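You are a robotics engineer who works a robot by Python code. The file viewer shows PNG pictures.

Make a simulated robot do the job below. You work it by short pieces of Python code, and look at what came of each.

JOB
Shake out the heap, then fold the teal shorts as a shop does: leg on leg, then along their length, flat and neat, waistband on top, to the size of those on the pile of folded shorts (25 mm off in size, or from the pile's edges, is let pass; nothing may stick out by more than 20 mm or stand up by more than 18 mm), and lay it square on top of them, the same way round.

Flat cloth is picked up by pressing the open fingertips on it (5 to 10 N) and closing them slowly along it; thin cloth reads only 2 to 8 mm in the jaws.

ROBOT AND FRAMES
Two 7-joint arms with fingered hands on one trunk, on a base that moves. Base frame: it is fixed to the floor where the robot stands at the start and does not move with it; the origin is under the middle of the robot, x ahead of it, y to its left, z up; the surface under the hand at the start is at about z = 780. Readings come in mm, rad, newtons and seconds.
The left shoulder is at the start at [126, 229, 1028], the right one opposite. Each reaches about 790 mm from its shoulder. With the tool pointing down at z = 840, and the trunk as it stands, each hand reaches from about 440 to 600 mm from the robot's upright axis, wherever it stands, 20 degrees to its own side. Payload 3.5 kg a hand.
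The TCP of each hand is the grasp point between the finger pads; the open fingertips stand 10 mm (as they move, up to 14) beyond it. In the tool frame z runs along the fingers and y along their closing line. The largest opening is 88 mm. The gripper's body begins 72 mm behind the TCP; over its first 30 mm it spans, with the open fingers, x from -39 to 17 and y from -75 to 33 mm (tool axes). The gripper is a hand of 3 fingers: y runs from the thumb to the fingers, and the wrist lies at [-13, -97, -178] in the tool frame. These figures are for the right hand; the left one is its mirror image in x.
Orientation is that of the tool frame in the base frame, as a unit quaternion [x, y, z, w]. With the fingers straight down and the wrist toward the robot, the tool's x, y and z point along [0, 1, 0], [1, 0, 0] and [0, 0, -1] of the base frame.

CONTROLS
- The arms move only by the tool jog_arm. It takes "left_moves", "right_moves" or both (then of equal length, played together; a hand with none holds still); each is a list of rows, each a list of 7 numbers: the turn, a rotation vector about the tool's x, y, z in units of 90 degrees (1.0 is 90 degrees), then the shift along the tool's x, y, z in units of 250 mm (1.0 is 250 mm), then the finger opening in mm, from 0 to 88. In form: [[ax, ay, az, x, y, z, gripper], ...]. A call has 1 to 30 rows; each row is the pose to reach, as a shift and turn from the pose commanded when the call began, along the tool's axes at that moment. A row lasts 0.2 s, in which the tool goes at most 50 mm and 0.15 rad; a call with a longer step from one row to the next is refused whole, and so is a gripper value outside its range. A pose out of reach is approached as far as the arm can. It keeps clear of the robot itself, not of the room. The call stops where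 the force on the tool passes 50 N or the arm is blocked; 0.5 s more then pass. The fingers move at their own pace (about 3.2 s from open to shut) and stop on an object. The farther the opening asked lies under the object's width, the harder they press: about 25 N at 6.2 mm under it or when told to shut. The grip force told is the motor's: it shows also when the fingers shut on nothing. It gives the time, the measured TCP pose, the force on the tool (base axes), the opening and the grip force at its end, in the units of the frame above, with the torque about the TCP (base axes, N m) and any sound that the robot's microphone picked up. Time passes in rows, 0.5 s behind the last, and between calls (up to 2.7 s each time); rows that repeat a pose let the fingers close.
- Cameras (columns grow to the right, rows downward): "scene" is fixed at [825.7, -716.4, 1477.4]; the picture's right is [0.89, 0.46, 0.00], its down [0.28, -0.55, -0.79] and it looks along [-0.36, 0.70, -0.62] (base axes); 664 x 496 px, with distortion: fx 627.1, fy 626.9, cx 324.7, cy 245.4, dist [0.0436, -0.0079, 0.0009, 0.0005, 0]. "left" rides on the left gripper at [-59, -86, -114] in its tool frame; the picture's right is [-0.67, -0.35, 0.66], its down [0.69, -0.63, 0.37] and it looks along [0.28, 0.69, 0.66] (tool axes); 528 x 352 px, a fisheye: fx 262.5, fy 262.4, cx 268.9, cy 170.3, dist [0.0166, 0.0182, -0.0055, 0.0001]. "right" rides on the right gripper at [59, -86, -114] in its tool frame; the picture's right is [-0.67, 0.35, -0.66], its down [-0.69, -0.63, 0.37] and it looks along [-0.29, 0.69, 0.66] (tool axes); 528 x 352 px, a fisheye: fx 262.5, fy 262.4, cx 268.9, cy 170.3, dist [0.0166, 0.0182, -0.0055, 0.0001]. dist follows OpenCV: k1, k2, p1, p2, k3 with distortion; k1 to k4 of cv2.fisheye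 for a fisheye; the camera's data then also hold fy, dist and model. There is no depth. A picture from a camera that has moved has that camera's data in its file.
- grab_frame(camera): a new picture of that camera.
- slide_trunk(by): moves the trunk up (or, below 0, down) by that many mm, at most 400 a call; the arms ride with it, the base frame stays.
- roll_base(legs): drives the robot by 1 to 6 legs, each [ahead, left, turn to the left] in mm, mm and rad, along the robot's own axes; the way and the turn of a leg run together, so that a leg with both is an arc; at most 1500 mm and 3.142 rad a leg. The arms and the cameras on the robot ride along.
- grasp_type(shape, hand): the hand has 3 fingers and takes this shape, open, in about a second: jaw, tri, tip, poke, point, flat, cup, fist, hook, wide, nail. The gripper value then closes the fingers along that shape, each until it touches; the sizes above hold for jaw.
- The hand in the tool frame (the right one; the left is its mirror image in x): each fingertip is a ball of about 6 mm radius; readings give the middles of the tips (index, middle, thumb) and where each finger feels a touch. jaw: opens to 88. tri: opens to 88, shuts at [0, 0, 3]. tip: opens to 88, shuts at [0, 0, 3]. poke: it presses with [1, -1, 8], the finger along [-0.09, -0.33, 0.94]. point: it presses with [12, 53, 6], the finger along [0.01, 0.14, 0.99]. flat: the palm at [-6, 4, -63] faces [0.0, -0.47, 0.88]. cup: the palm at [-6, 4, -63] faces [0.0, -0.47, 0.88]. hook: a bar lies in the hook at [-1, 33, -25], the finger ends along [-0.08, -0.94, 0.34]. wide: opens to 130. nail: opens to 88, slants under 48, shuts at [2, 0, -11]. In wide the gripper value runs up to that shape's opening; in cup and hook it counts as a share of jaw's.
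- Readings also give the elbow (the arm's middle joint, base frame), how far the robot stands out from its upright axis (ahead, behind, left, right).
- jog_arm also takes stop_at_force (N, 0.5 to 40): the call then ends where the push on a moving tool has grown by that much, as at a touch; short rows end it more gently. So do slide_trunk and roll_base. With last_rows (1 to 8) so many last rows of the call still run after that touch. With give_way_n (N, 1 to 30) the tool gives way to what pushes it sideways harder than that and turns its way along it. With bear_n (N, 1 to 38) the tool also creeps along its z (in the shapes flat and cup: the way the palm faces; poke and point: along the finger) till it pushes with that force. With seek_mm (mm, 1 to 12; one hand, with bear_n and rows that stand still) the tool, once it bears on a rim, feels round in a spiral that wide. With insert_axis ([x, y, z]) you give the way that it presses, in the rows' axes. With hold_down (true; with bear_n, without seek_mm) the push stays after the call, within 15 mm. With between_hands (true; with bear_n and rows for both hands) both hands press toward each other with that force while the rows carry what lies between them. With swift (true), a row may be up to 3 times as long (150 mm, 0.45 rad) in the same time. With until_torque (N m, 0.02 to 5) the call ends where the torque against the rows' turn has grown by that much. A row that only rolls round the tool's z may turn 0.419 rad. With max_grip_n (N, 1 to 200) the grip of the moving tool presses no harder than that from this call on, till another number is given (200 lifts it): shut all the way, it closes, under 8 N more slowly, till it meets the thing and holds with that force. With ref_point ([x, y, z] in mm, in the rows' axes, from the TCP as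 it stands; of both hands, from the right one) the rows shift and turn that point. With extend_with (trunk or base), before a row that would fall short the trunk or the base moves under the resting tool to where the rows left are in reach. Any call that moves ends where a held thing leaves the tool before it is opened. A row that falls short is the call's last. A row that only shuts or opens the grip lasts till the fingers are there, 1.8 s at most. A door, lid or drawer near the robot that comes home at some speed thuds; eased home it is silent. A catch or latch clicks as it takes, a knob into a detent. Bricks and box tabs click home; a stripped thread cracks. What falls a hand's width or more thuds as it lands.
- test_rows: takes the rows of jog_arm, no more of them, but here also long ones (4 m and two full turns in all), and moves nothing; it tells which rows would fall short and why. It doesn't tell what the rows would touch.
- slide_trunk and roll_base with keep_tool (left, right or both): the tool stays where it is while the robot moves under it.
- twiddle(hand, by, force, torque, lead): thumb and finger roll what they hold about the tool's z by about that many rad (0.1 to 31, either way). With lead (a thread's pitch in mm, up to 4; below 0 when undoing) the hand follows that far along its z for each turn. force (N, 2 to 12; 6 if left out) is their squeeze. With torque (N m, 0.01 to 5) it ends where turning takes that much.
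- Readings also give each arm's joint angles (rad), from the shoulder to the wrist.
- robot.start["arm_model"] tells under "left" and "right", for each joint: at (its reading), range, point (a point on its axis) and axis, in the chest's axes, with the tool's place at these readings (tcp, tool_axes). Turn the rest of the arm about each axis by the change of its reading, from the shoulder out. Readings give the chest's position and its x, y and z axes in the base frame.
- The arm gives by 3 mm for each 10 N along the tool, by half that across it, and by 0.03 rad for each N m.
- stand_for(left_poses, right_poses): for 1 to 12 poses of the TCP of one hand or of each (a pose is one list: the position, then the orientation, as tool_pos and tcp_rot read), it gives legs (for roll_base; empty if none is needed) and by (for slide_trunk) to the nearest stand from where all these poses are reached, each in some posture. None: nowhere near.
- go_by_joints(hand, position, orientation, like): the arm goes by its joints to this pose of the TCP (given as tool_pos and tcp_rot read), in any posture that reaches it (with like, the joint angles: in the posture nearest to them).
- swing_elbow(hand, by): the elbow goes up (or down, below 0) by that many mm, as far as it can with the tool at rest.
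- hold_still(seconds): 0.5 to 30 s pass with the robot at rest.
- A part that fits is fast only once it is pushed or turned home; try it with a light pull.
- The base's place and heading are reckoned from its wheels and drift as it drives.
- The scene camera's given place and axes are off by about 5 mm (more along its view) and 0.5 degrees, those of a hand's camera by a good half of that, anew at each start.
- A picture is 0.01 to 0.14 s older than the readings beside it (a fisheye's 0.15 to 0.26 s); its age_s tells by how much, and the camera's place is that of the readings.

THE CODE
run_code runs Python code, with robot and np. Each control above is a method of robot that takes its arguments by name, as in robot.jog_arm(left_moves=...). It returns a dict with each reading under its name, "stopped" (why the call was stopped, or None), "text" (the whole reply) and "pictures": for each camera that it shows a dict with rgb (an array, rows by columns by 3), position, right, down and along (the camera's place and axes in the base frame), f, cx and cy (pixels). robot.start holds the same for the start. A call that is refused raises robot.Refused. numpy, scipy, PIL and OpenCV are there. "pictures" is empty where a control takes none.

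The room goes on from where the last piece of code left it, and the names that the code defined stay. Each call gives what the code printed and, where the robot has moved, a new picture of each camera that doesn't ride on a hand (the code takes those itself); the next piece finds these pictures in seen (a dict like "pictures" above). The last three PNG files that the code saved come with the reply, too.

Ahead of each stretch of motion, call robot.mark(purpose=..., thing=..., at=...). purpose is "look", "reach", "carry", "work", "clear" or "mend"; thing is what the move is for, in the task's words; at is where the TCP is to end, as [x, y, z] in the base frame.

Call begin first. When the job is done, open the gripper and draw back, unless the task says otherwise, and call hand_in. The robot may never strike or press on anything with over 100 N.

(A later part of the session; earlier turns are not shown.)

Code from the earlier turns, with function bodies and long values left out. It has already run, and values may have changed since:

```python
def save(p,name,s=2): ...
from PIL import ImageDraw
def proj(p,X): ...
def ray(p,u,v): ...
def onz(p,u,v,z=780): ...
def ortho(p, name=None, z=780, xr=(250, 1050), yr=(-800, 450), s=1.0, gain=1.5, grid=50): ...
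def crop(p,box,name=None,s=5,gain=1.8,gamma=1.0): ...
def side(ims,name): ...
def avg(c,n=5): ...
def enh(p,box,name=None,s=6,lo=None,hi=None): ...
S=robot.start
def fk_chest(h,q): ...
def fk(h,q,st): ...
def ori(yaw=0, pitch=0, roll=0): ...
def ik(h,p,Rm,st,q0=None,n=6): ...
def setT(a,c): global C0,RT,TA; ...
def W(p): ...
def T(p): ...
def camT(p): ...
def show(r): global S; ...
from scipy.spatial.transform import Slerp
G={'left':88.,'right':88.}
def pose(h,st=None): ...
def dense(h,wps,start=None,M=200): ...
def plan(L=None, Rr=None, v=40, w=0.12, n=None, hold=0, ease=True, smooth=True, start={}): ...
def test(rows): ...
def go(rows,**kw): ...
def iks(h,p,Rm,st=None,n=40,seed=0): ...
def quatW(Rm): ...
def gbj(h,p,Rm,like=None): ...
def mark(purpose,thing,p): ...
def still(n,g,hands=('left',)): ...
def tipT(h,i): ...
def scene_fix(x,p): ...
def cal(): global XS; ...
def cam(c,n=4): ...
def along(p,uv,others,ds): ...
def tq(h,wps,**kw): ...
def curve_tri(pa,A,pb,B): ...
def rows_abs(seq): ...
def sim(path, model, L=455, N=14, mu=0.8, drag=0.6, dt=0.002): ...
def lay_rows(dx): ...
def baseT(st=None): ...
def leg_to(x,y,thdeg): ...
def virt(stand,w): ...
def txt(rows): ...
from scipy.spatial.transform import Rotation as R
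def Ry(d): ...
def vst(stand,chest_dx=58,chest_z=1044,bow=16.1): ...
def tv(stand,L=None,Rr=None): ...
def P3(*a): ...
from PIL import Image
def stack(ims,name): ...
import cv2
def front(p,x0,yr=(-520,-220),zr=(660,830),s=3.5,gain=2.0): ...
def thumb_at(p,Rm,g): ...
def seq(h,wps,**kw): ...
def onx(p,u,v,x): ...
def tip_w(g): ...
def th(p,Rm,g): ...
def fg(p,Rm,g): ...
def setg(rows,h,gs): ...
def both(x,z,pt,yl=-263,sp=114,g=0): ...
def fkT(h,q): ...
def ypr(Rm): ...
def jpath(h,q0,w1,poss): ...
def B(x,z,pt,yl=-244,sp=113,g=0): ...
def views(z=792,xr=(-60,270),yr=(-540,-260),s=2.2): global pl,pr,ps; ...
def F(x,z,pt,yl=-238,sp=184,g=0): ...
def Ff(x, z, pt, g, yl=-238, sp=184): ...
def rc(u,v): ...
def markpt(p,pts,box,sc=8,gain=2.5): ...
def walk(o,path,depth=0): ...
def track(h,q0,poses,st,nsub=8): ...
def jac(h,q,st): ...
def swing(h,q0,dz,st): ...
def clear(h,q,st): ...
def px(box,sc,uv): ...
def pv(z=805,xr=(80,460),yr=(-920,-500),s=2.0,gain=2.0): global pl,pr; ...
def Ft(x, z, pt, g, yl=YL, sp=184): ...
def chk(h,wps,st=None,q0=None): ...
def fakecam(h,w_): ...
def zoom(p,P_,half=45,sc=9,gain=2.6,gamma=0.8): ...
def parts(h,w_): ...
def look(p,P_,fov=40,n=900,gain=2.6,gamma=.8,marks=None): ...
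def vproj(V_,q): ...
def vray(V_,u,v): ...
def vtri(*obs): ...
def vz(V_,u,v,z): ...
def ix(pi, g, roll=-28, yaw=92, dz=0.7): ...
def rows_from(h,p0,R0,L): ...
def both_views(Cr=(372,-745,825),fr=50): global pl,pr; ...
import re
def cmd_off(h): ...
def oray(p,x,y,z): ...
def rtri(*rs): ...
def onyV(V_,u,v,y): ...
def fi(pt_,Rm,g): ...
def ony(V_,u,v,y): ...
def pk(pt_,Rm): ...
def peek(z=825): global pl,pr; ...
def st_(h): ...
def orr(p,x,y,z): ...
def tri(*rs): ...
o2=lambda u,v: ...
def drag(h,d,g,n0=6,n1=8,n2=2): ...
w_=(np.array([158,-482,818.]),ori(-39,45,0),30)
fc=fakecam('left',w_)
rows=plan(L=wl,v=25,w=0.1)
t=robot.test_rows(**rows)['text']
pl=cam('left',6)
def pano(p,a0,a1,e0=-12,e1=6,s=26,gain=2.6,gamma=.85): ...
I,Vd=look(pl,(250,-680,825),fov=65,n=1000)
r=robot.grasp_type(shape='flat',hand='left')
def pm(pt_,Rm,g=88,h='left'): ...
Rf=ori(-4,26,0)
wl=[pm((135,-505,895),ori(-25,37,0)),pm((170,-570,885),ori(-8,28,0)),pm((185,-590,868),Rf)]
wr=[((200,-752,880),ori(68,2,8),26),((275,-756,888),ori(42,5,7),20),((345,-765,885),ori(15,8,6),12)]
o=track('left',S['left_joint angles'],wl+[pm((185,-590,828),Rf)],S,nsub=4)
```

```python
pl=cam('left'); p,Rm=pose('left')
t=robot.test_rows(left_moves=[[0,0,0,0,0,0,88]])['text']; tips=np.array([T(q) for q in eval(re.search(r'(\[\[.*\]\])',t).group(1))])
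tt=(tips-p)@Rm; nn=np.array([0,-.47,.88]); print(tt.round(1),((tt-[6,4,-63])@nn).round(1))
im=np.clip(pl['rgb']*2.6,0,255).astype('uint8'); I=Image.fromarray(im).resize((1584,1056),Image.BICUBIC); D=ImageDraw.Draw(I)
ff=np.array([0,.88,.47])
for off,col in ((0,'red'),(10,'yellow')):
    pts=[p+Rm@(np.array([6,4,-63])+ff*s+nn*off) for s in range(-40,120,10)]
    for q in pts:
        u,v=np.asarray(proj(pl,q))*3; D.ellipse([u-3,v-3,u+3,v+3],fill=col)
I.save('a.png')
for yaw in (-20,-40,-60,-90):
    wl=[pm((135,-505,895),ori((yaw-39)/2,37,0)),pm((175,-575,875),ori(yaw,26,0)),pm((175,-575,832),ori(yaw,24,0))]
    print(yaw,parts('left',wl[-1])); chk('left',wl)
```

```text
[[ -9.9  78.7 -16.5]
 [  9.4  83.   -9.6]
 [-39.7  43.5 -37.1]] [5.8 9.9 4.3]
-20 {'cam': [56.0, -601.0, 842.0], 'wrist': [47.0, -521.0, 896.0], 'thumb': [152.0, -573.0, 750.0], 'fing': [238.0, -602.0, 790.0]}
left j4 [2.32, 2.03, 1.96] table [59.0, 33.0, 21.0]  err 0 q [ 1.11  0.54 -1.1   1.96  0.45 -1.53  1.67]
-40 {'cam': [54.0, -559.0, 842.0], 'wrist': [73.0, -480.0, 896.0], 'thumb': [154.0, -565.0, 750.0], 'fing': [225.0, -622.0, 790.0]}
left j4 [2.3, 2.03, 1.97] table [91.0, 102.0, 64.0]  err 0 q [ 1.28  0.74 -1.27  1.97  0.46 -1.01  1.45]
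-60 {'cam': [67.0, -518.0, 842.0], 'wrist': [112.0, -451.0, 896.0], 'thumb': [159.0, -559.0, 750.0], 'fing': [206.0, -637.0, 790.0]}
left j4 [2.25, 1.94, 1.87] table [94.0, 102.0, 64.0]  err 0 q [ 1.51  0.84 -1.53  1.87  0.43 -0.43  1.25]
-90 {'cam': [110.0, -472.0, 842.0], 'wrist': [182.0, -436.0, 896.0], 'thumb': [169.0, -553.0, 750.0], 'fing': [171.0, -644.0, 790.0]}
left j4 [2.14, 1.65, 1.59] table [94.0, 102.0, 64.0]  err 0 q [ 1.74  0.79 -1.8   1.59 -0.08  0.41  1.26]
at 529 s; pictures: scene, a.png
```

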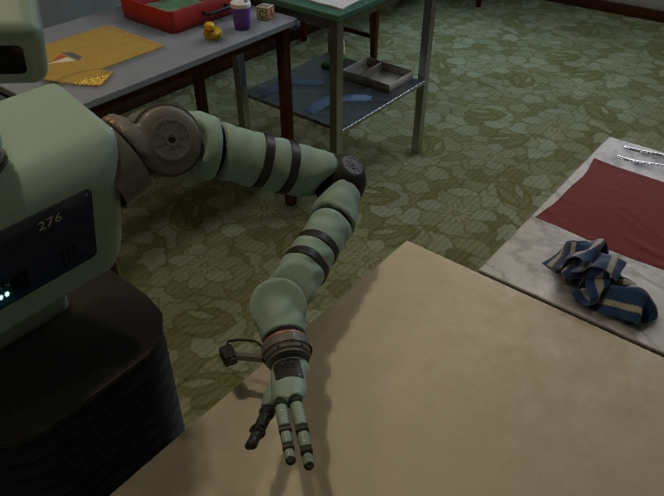

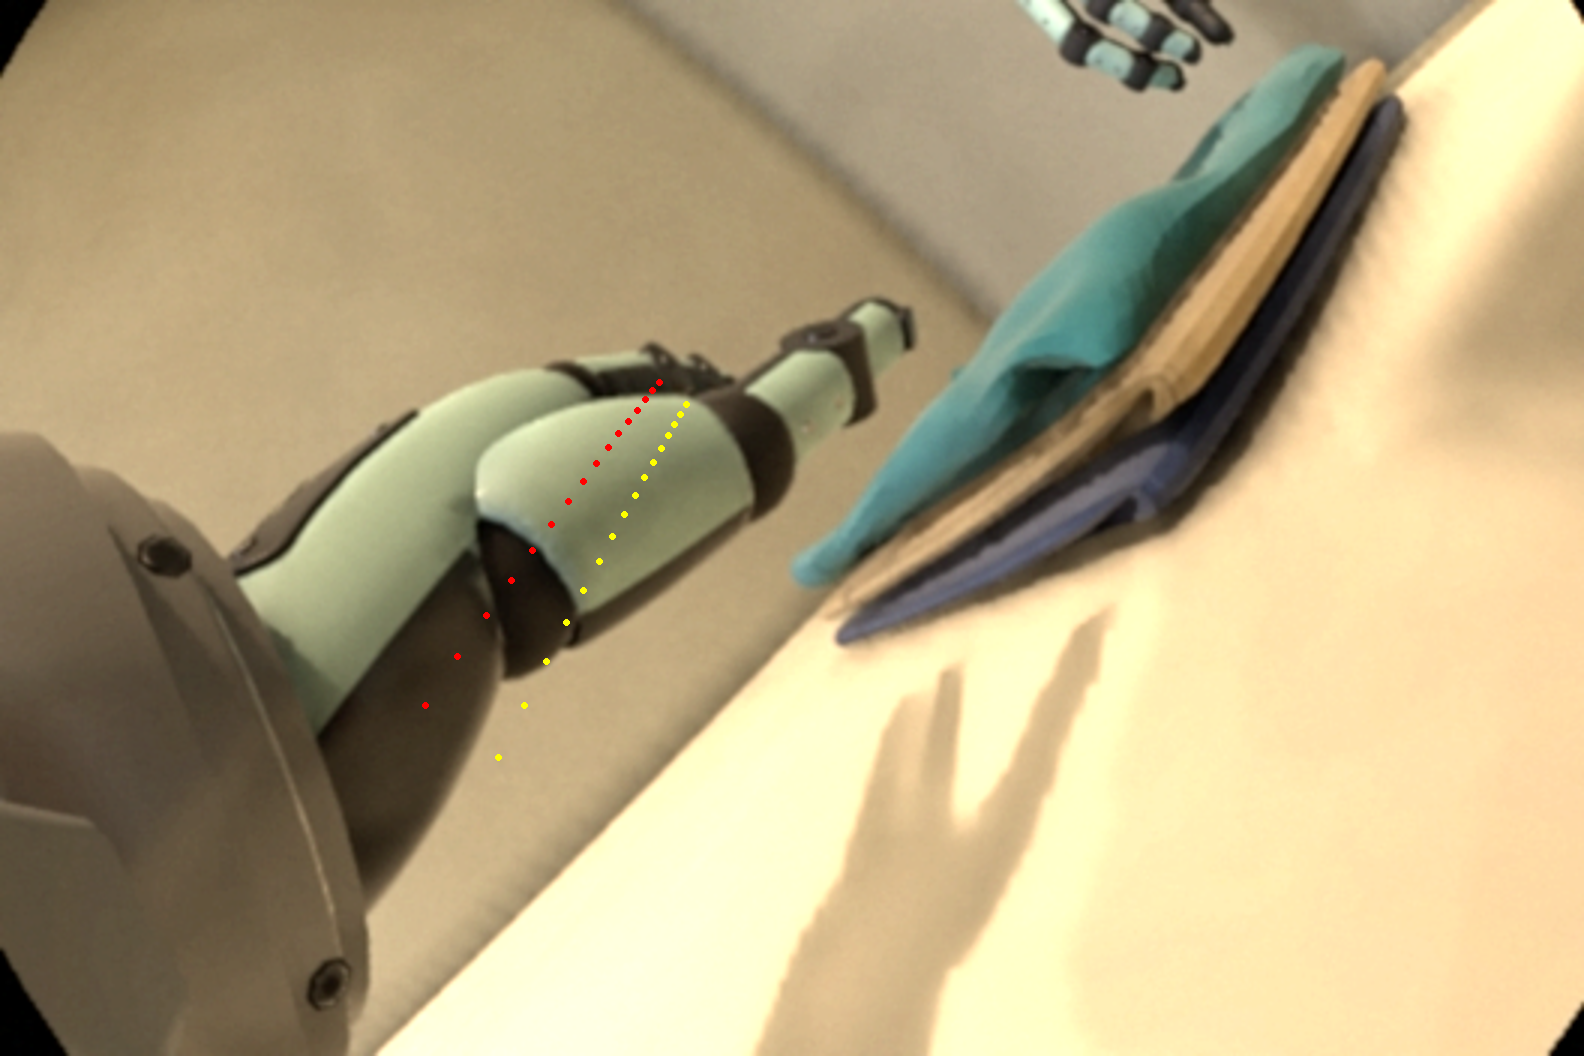

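```python
G['left']=88
Ra=ori(-58,29,0); Rc=ori(-46,29,0)
wl=[pm((150,-490,893),ori(-45,38,0)),pm((225,-545,885),ori(-54,31,0)),pm((268,-572,868),Ra)]
wr=[((190,-765,905),ori(60,6,6),26),((245,-795,955),ori(28,14,3),24),((285,-812,980),ori(2,20,0),24)]
pats=[((268,-572),Ra),((220,-572),Ra),((176,-580),Rc),((162,-672),Rc),((160,-755),Rc)]
allw=wl+[pm((x,y,835),Rm) for (x,y),Rm in pats]
chk('left',allw); chk('right',wr)
for w_ in allw[3:]: print(parts('left',w_)['cam'],parts('left',w_)['wrist'])
rows=plan(L=wl,Rr=wr,v=28,w=0.12); t=robot.test_rows(**rows)['text']; print(len(rows['left_moves']),t.split('\n')[0]); assert 'short' not in t
r=go(rows)
pl=cam('left'); pr=cam('right'); K19=(pl,pr)
Image.fromarray(np.clip(np.hstack([pl['rgb'],pr['rgb']])*2.2,0,255).astype('uint8')).resize((1848,616),Image.BICUBIC).save('a.png')
ortho(pr,'c.png',z=825,xr=(80,460),yr=(-920,-500),s=2.2,gain=2.2); print(pr['position'],r['left_fingertips'])
```

```text
left j4 [2.23, 1.83, 1.54, 1.48, 1.71, 1.94, 1.78, 1.51] table [89.0, 99.0, 87.0, 54.0, 54.0, 54.0, 54.0, 54.0]  err 0 q [ 1.41  0.21 -1.3   1.51  0.34 -0.97  1.46]
right j4 [1.83, 1.92, 1.95] table [34.0, 33.0, 37.0] ('wall', [13.0, 23.0, 43.0]) err 0 q [ 1.03  0.63  0.05  1.95  1.14 -2.06  1.05]
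[158.0, -519.0, 836.0] [198.0, -446.0, 887.0]
[110.0, -519.0, 836.0] [150.0, -446.0, 887.0]
[57.0, -551.0, 836.0] [81.0, -471.0, 887.0]
[43.0, -643.0, 836.0] [67.0, -563.0, 887.0]
[41.0, -726.0, 836.0] [65.0, -646.0, 887.0]
16 every row is in reach
t 532.9 stopped None base [81.6, -330.3, -0.211] trunk [-129.0, 325.0] chest [-287. -557. 1043.] [ 0.94 -0.2  -0.28]
left [ 277.9 -599.7  810.4] F [0.0, -1.2, 0.0] open 80.6 grip 0.0 q [ 1.66  0.79 -1.6   1.56  0.4  -0.14  1.24] elb [  54. -220. 1028.]
right [ 285.8 -812.7  979.8] F [4.6, -0.5, 3.0] open 24.5 grip 0.0 q [ 1.03  0.63  0.05  1.96  1.15 -2.09  1.07] elb [  -8. -924.  884.]
[ 164.661495   -758.53611125 1058.4       ] [[-10.1, 80.8, -19.8], [8.6, 89.2, -15.4], [-33.8, 48.2, -40.0]]
at 533 s; pictures: scene, a.png, c.png
```

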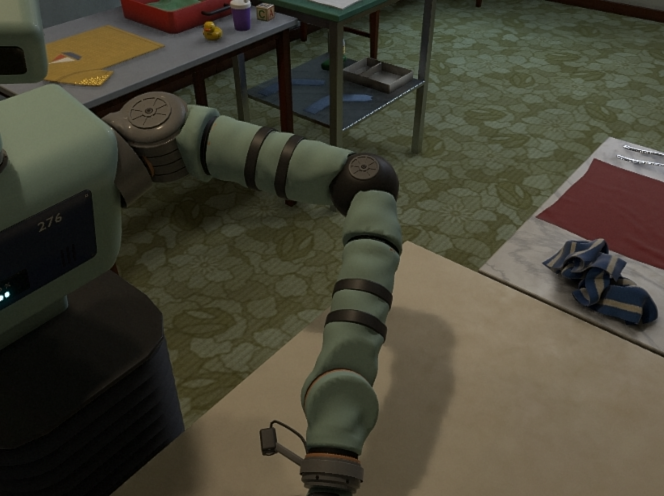

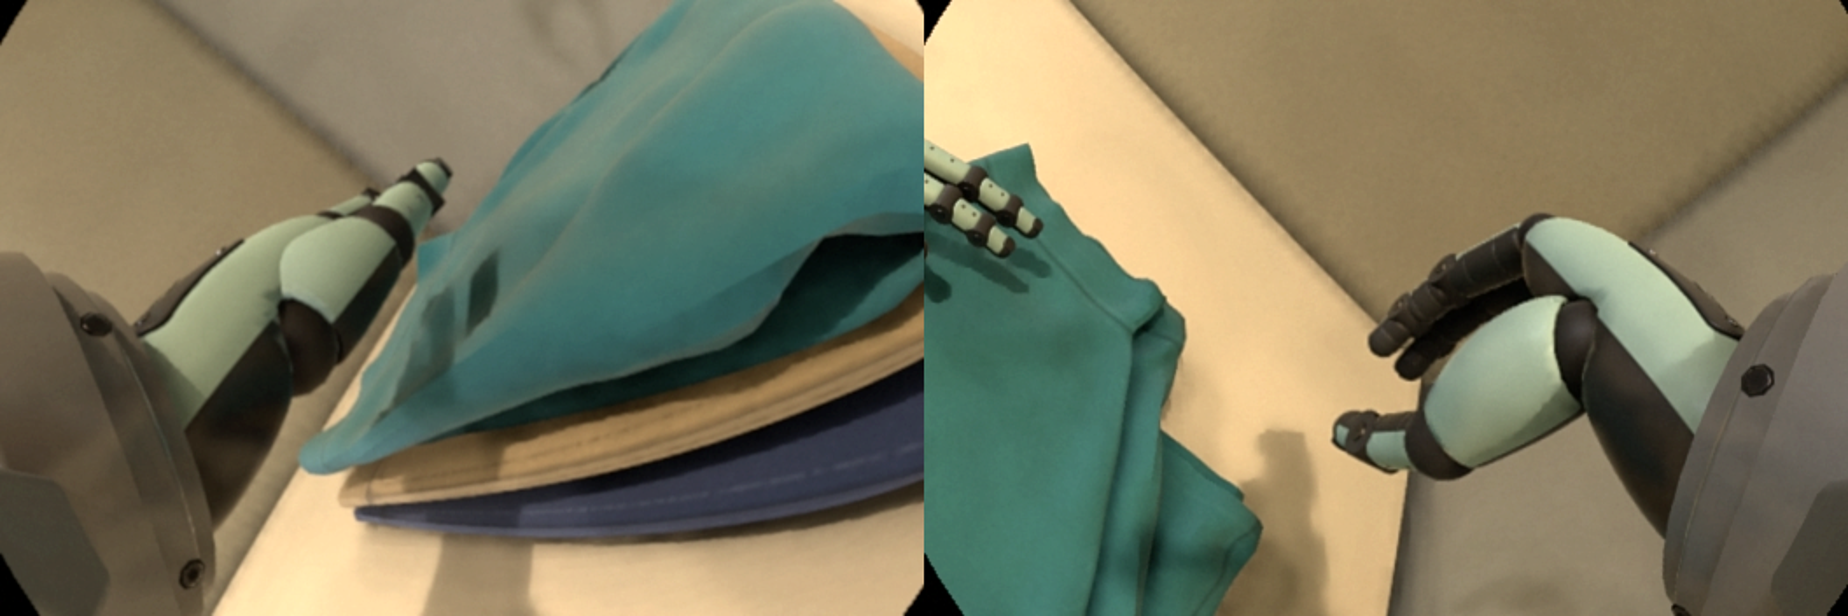

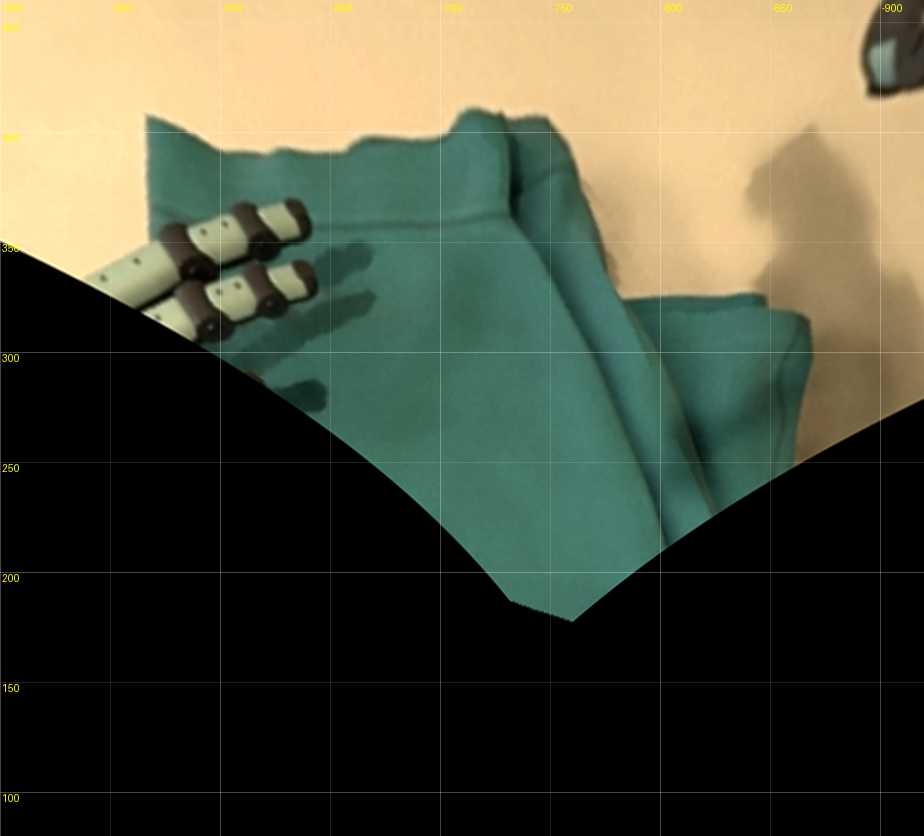

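```python
Ra=ori(-58,28,0); Rc=ori(-46,28,0)
Fl0=np.array(S['left_ft_force'])
wl=[pm((262,-580,848),Ra),pm((262,-580,830),Ra)]
rows=plan(L=wl,v=6,w=0.1,hold=2); t=robot.test_rows(**rows)['text']; print(len(rows['left_moves']),t.split('\n')[0]); assert 'short' not in t
mark('work','teal shorts (pat flat)',wl[-1][0])
r=go(rows,stop_at_force=14)
def palm():
    p,Rm=pose('left'); return (p+Rm@np.array([6,4,-63])).round(1)
print(palm(),np.array(r['left_ft_force'])-Fl0,r.get('left_touch'),r['left_fingertips'])
pl=cam('left'); pr=cam('right')
Image.fromarray(np.clip(np.hstack([pl['rgb'],pr['rgb']])*2.2,0,255).astype('uint8')).resize((1848,616),Image.BICUBIC).save('a.png')
```

```text
11 every row is in reach
t 535.7 stopped None base [81.6, -330.3, -0.211] trunk [-129.0, 325.0] chest [-288. -557. 1043.] [ 0.94 -0.2  -0.28]
left [ 270.3 -605.2  772.7] F [-0.7, 0.2, 1.5] open 80.6 grip 0.0 q [ 1.57  0.74 -1.56  1.52  0.36 -0.16  1.21] elb [  52. -225.  996.]
right [ 285.7 -812.7  979.8] F [4.9, -1.1, 3.3] open 24.5 grip 0.0 q [ 1.03  0.63  0.05  1.96  1.15 -2.09  1.07] elb [  -8. -924.  884.]
[ 261.5 -579.8  830.2] [-0.7  1.4  1.5] None [[-9.5, 80.6, -20.4], [9.6, 89.4, -16.8], [-35.1, 47.3, -39.3]]
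at 536 s; pictures: scene, a.png
```

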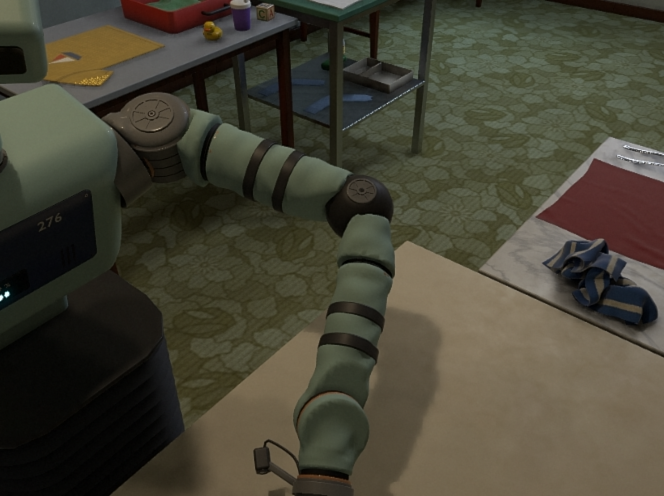

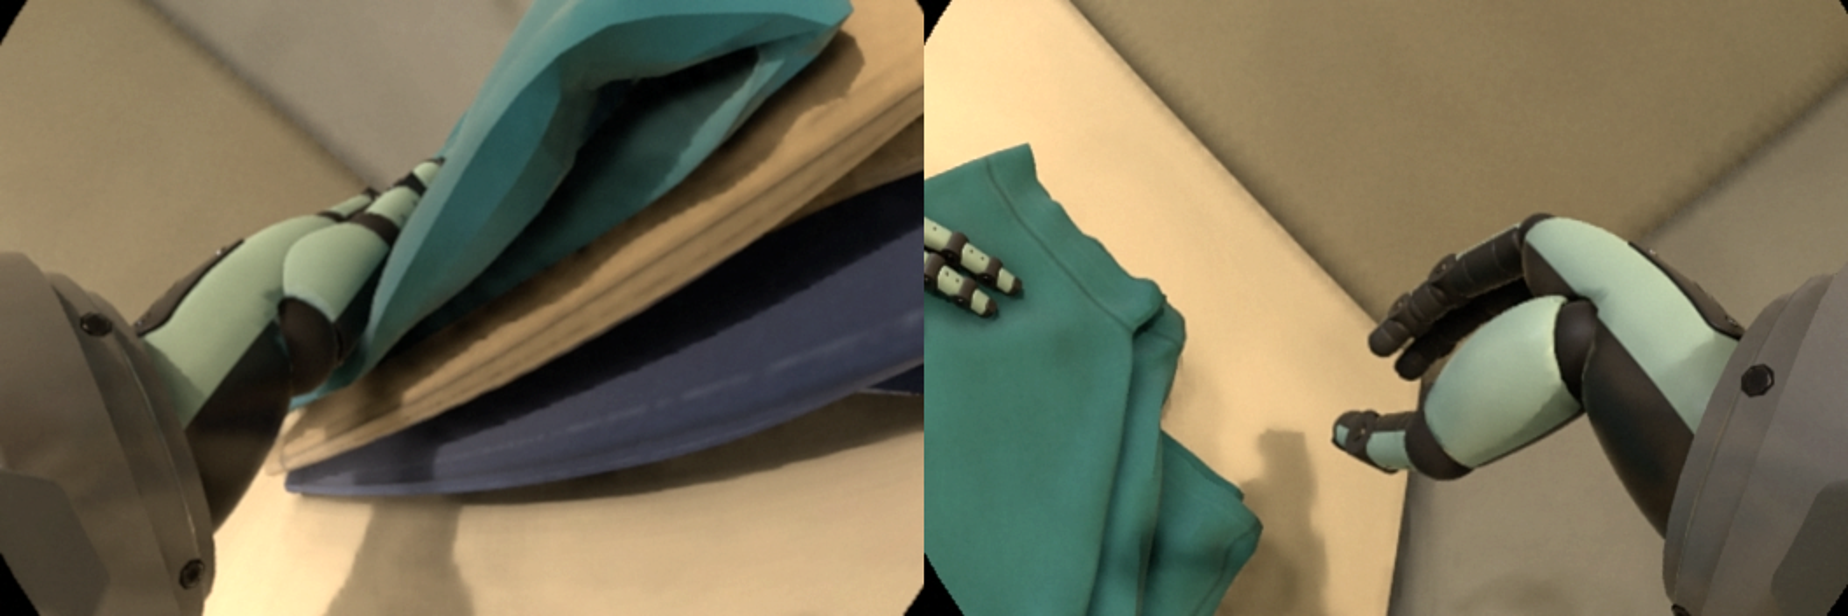

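```python
p0,R0=st_('left')
L=[(p0+np.array([0,0,-d]),R0,88) for d in (1.5,3,4.5,6,7,7,7)]
r=go(rows_from('left',p0,R0,L),stop_at_force=9)
print(palm(),np.array(r['left_ft_force'])-Fl0,r.get('left_touch'),r['left_fingertips'],cmd_off('left').round(1))
```

```text
t 537.6 stopped None base [81.6, -330.3, -0.211] trunk [-129.0, 325.0] chest [-289. -557. 1044.] [ 0.94 -0.2  -0.28]
left [ 270.3 -605.6  770.1] F [-1.1, 1.2, 9.3] open 80.6 grip 0.0 q [ 1.55  0.73 -1.54  1.5   0.35 -0.14  1.2 ] elb [  52. -226.  991.]
right [ 285.1 -812.   980.6] F [5.5, -1.2, 3.8] open 24.5 grip 0.0 q [ 1.04  0.63  0.05  1.96  1.15 -2.09  1.07] elb [  -9. -923.  885.]
[ 261.5 -579.8  827.3] [-1.1  2.4  9.3] None [[-9.8, 80.2, -20.9], [8.8, 89.0, -15.5], [-33.9, 47.1, -39.2]] [ 1.1 -0.1 -4. ]
at 538 s; pictures: scene
```

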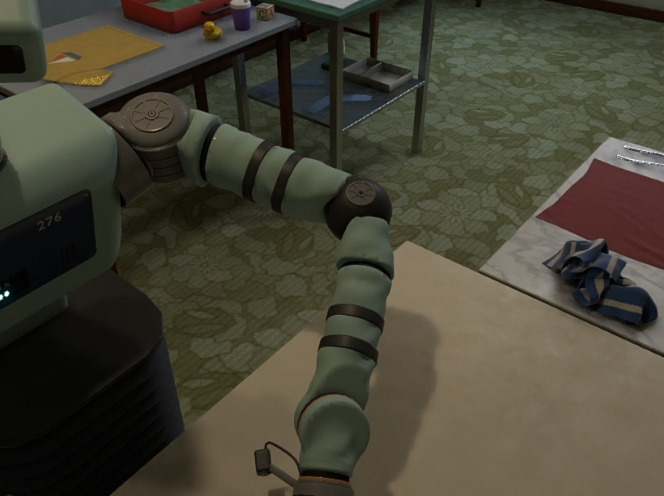

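```python
def pat(xy,Rm,zp=823.8,zl=860):
    p0,R0=st_('left'); P0=p0+R0@np.array([6,4,-63]); a=np.array([*xy,0.])
    P1=P0.copy(); P1[2]=zl-8; Pm=(P0+a)/2; Pm[2]=zl
    Rh=Slerp([0,1],R.from_matrix([R0,Rm]))(0.5).as_matrix()
    wl=[pm(P1,R0),pm(Pm,Rh),pm((*xy,zl-8),Rm),pm((*xy,838),Rm),pm((*xy,zp),Rm)]
    rows=plan(L=wl,v=11,w=0.1,hold=3,start={'left':(p0,R0)})
    t=robot.test_rows(**rows)['text']; assert 'short' not in t,t
    mark('work','teal shorts (pat flat)',wl[-1][0])
    r=robot.jog_arm(**rows); global S; S=r
    print(len(rows['left_moves']),r['stopped'],palm(),(np.array(r['left_ft_force'])-Fl0).round(1),'elbow',T(r['left_elbow']).round())
    return r
pat((210,-580),Ra)
pl=cam('left'); a1=pl['rgb']
pat((168,-585),Rc)
pl=cam('left')
Image.fromarray(np.clip(np.hstack([a1,pl['rgb']])*2.2,0,255).astype('uint8')).resize((1848,616),Image.BICUBIC).save('a.png')
```

```text
16 None [ 208.2 -580.1  827.2] [-0.6  1.1  9.9] elbow [  38. -201.  975.]
14 None [ 167.4 -584.6  829.9] [ 1.4  2.2 17.7] elbow [  27. -199.  942.]
at 545 s; pictures: scene, a.png
```

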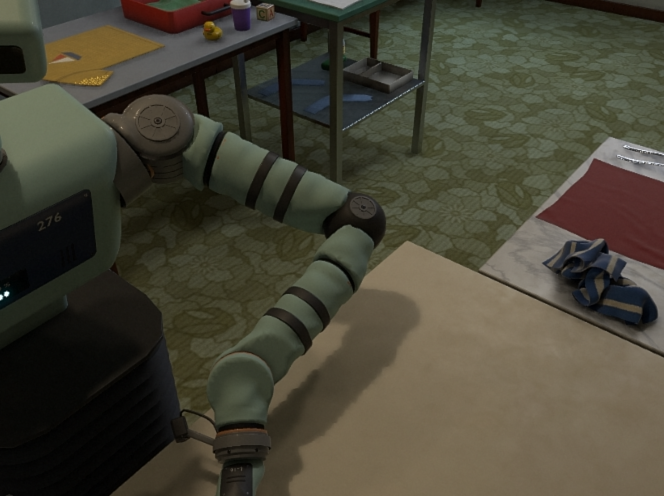

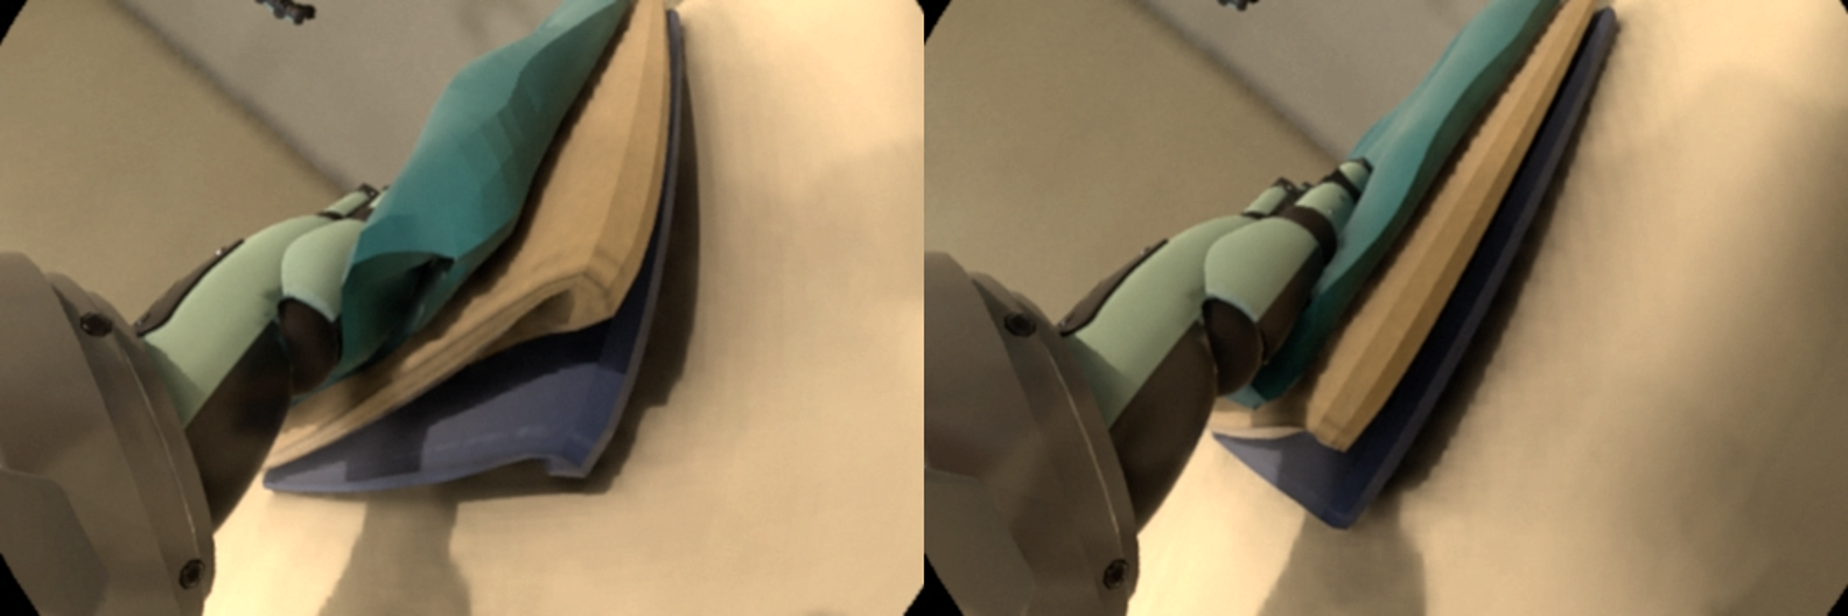

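```python
pat((154,-668),Rc,zp=825.3)
pat((151,-750),Rc,zp=825.3)
p0,R0=st_('left')
Rv=ori(-38,28,0)
wl=[pm((151,-750,855),Rc),pm((135,-690,866),Rc),pm((105,-560,864),ori(-42,28,0)),pm((100,-500,845),Rv),pm((105,-488,834),Rv)]
chk('left',wl); print(parts('left',wl[-1]))
fc=fakecam('left',wl[-1]); print([np.asarray(proj(fc,np.array(q,float))).round().tolist() for q in ((130,-570,835),(130,-840,835),(400,-565,835),(400,-750,835),(320,-860,835))])
```

```text
18 None [ 153.5 -667.8  826.8] [0.8 0.3 8.1] elbow [  43. -275.  923.]
18 None [ 149.3 -751.4  826.6] [-1.9  1.   6.9] elbow [  43. -359.  921.]
left j4 [1.6, 1.86, 2.27, 2.35, 2.33] table [77.0, 88.0, 86.0, 67.0, 56.0]  err 0 q [ 1.13  1.05 -1.33  2.33  0.18 -1.05  1.68]
{'cam': [-17.0, -476.0, 837.0], 'wrist': [-4.0, -394.0, 888.0], 'thumb': [88.0, -482.0, 750.0], 'fing': [159.0, -535.0, 797.0]}
[[344.0, -6.0], [394.0, -54.0], [248.0, 89.0], [296.0, 38.0], [336.0, -2.0]]
at 553 s; pictures: scene
```

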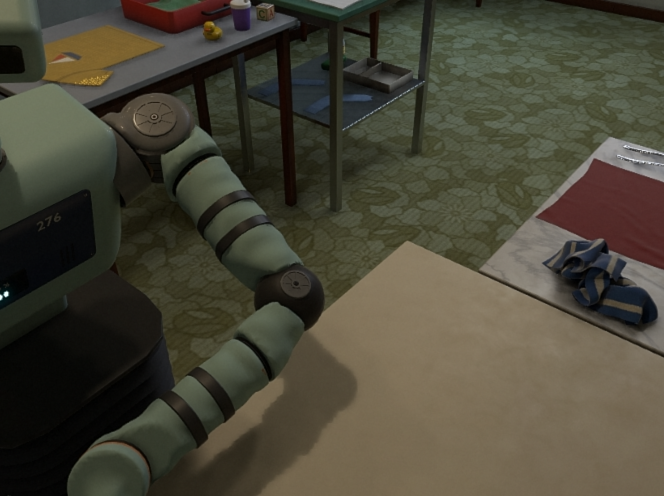

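```python
wv=(np.array([158,-482,818.]),ori(-39,45,0),88)
wl=[pm((151,-750,855),Rc),pm((140,-690,872),Rc),pm((122,-560,878),ori(-43,34,0)),pm((122,-490,874),ori(-40,42,0)),wv]
print((wv[0]+wv[1]@np.array([6,4,-63])).round(),[parts('left',w_)['cam'] for w_ in wl])
wr=[((288,-810,976),ori(3,19,0),24),((300,-800,955),ori(6,17,2),20),((325,-782,920),ori(10,12,4),14),((340,-770,895),ori(14,9,6),10),((345,-766,885),ori(15,8,6),8)]
chk('left',wl); chk('right',wr)
rows=plan(L=wl,Rr=wr,v=22,w=0.1,start={'left':st_('left')}); t=robot.test_rows(**rows)['text']; print(len(rows['left_moves']),t.split('\n')[0]); assert 'short' not in t
mark('clear','teal shorts',wv[0])
r=go(rows)
pl=cam('left',6); pr=cam('right',6); K20=(pl,pr); print(pl['position'],pr['position'])
pano(pl,-10,-78).save('a.png')
I,Vc=look(pr,(385,-735,825),fov=35,gain=3); I.save('b.png')
ortho(pr,'c.png',z=825,xr=(250,460),yr=(-880,-540),s=3,gain=2.6)
```

```text
[ 129. -451.  865.] [[32.0, -721.0, 858.0], [21.0, -661.0, 875.0], [2.0, -537.0, 870.0], [3.0, -475.0, 852.0], [11.0, -439.0, 838.0]]
left j4 [1.6, 1.86, 2.23, 2.3, 2.27] table [77.0, 94.0, 85.0, 60.0, 43.0]  err 0 q [ 0.93  1.15 -1.14  2.27 -0.33 -0.75  1.84]
right j4 [1.93, 1.85, 1.67, 1.53, 1.49] table [38.0, 32.0, 34.0, 36.0, 37.0] ('wall', [44.0, 49.0, 64.0, 74.0, 78.0]) err 0 q [ 1.1   0.52 -0.02  1.49  1.17 -1.77  0.67]
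17 every row is in reach
t 557.5 stopped None base [81.6, -330.3, -0.211] trunk [-129.0, 325.0] chest [-288. -557. 1044.] [ 0.94 -0.2  -0.28]
left [ 157.8 -480.6  820.8] F [0.5, -1.4, 0.5] open 80.6 grip 0.1 q [ 0.95  1.17 -1.15  2.3  -0.3  -0.77  1.84] elb [-76. -82. 942.]
right [ 345.9 -765.2  885.1] F [5.5, -0.5, 3.2] open 8.3 grip 0.0 q [ 1.09  0.53 -0.02  1.51  1.18 -1.77  0.69] elb [   7. -890.  883.]
[  10.83776155 -437.44685726  840.9       ] [ 235.78852206 -746.35596257  992.        ]
at 557 s; pictures: scene, a.png, b.png, c.png
```

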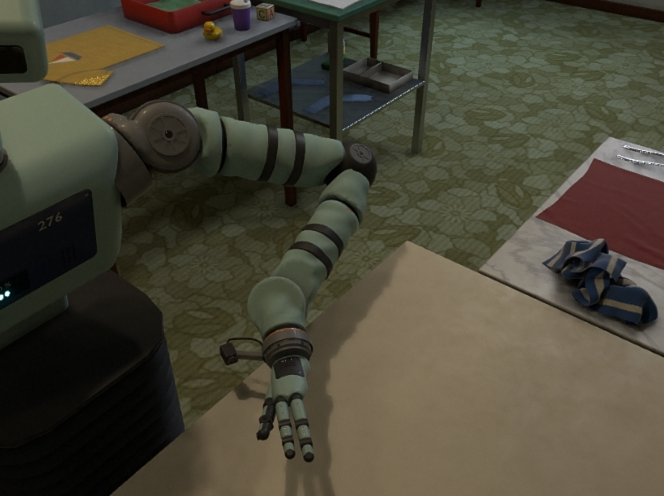

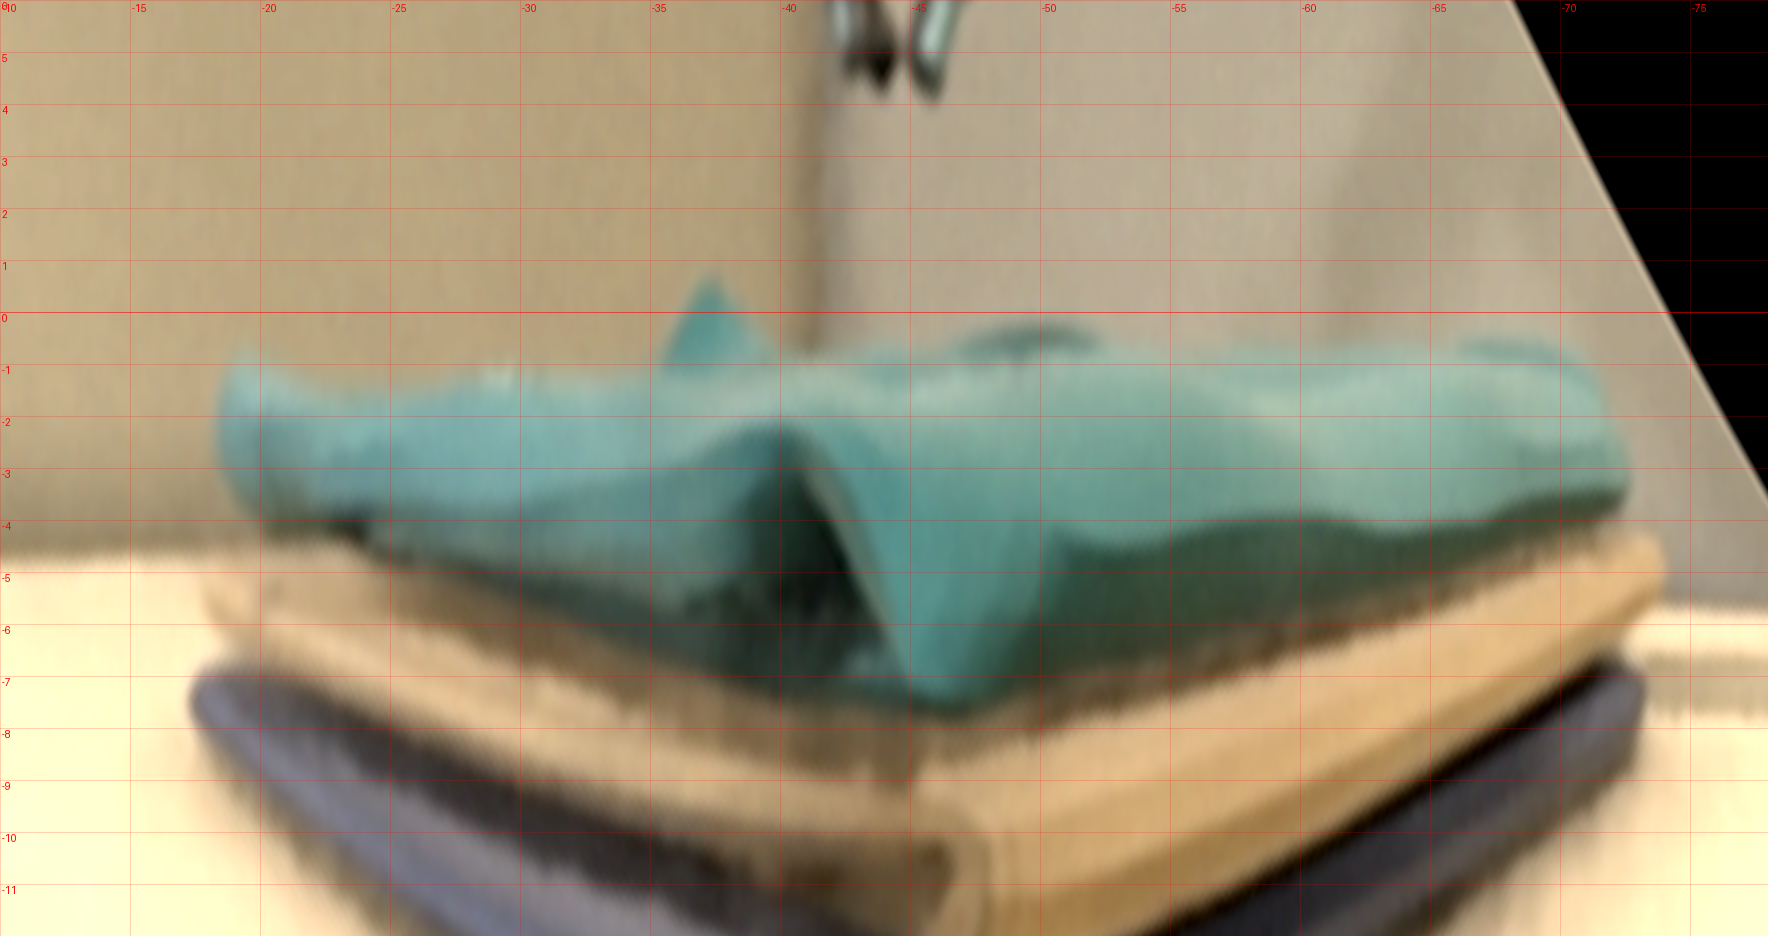

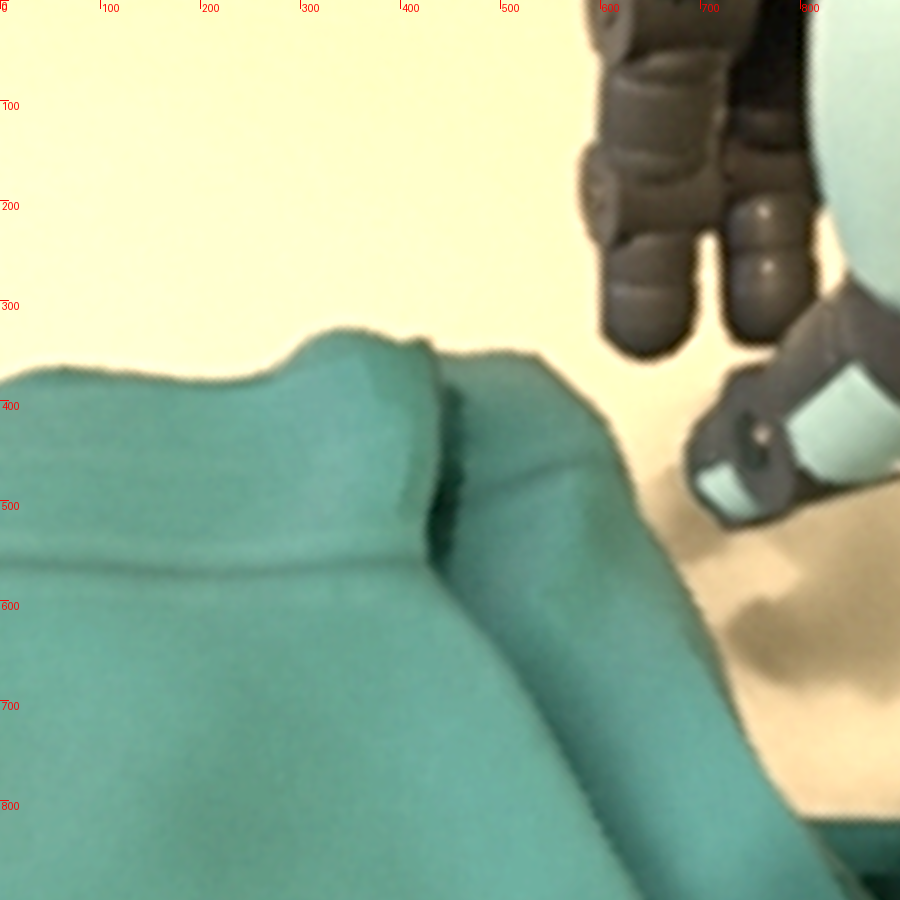

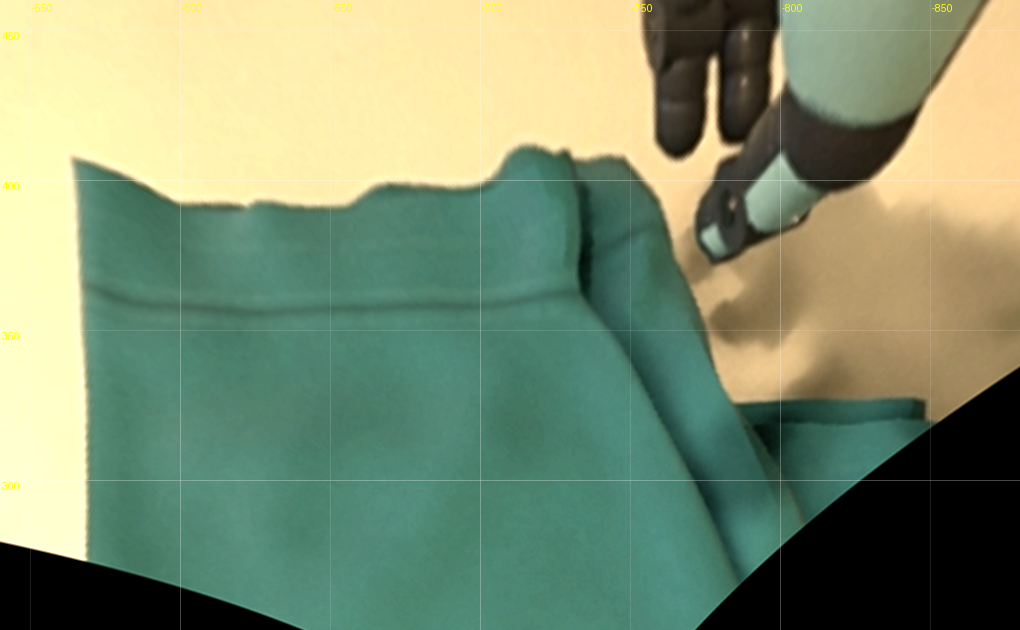

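```python
Fr0=np.array(S['right_ft_force'])
Rb=ori(10,-3,3)
wr=[((358,-728,872),ori(12,2,4),8),((362,-717,852),Rb,8),((371,-720,841),Rb,8),((380,-724,832),Rb,8),((383,-725,826),Rb,8),((383,-725,821.5),Rb,8)]
chk('right',wr); print(parts('right',wr[-1]))
rows=plan(Rr=wr,v=8,w=0.1,hold=2); t=robot.test_rows(**rows)['text']; print(len(rows['right_moves']),t.split('\n')[0]); assert 'short' not in t
mark('work','raised tip of the teal shorts waistband (press flat)',wr[-1][0])
r=go(rows); print(np.array(r['right_ft_force'])-Fr0,r.get('right_touch'),cmd_off('right'))
pl=cam('left',4); pr=cam('right',4)
pano(pl,-10,-78).save('a.png')
I,Vc=look(pr,(385,-735,825),fov=45,gain=3); I.save('b.png')
```

```text
right j4 [1.35, 1.23, 1.17, 1.1, 1.08, 1.07] table [54.0, 62.0, 64.0, 68.0, 68.0, 67.0] ('wall', [109.0, 125.0, 126.0, 128.0, 128.0, 128.0]) err 0 q [ 1.27  0.41 -0.18  1.07  1.   -1.66  0.67]
{'cam': [295.0, -687.0, 943.0], 'wrist': [301.0, -762.0, 1003.0], 'thumb': [373.0, -727.0, 819.0], 'fing': [393.0, -725.0, 818.0]}
17 every row is in reach
t 561.3 stopped None base [81.6, -330.3, -0.211] trunk [-129.0, 325.0] chest [-290. -556. 1044.] [ 0.94 -0.2  -0.28]
left [ 156.9 -480.2  821.1] F [0.9, -1.4, 1.5] open 80.6 grip 0.0 q [ 0.95  1.16 -1.15  2.29 -0.31 -0.77  1.84] elb [-74. -82. 941.]
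right [ 383.  -724.   826.7] F [-0.7, -0.8, 15.7] open 9.4 grip 0.0 q [ 1.28  0.42 -0.18  1.09  1.02 -1.68  0.69] elb [  39. -839.  915.]
[-6.2 -0.3 12.5] None [ 0.1421196  -0.82981826 -5.88379469]
at 561 s; pictures: scene, a.png, b.png
```

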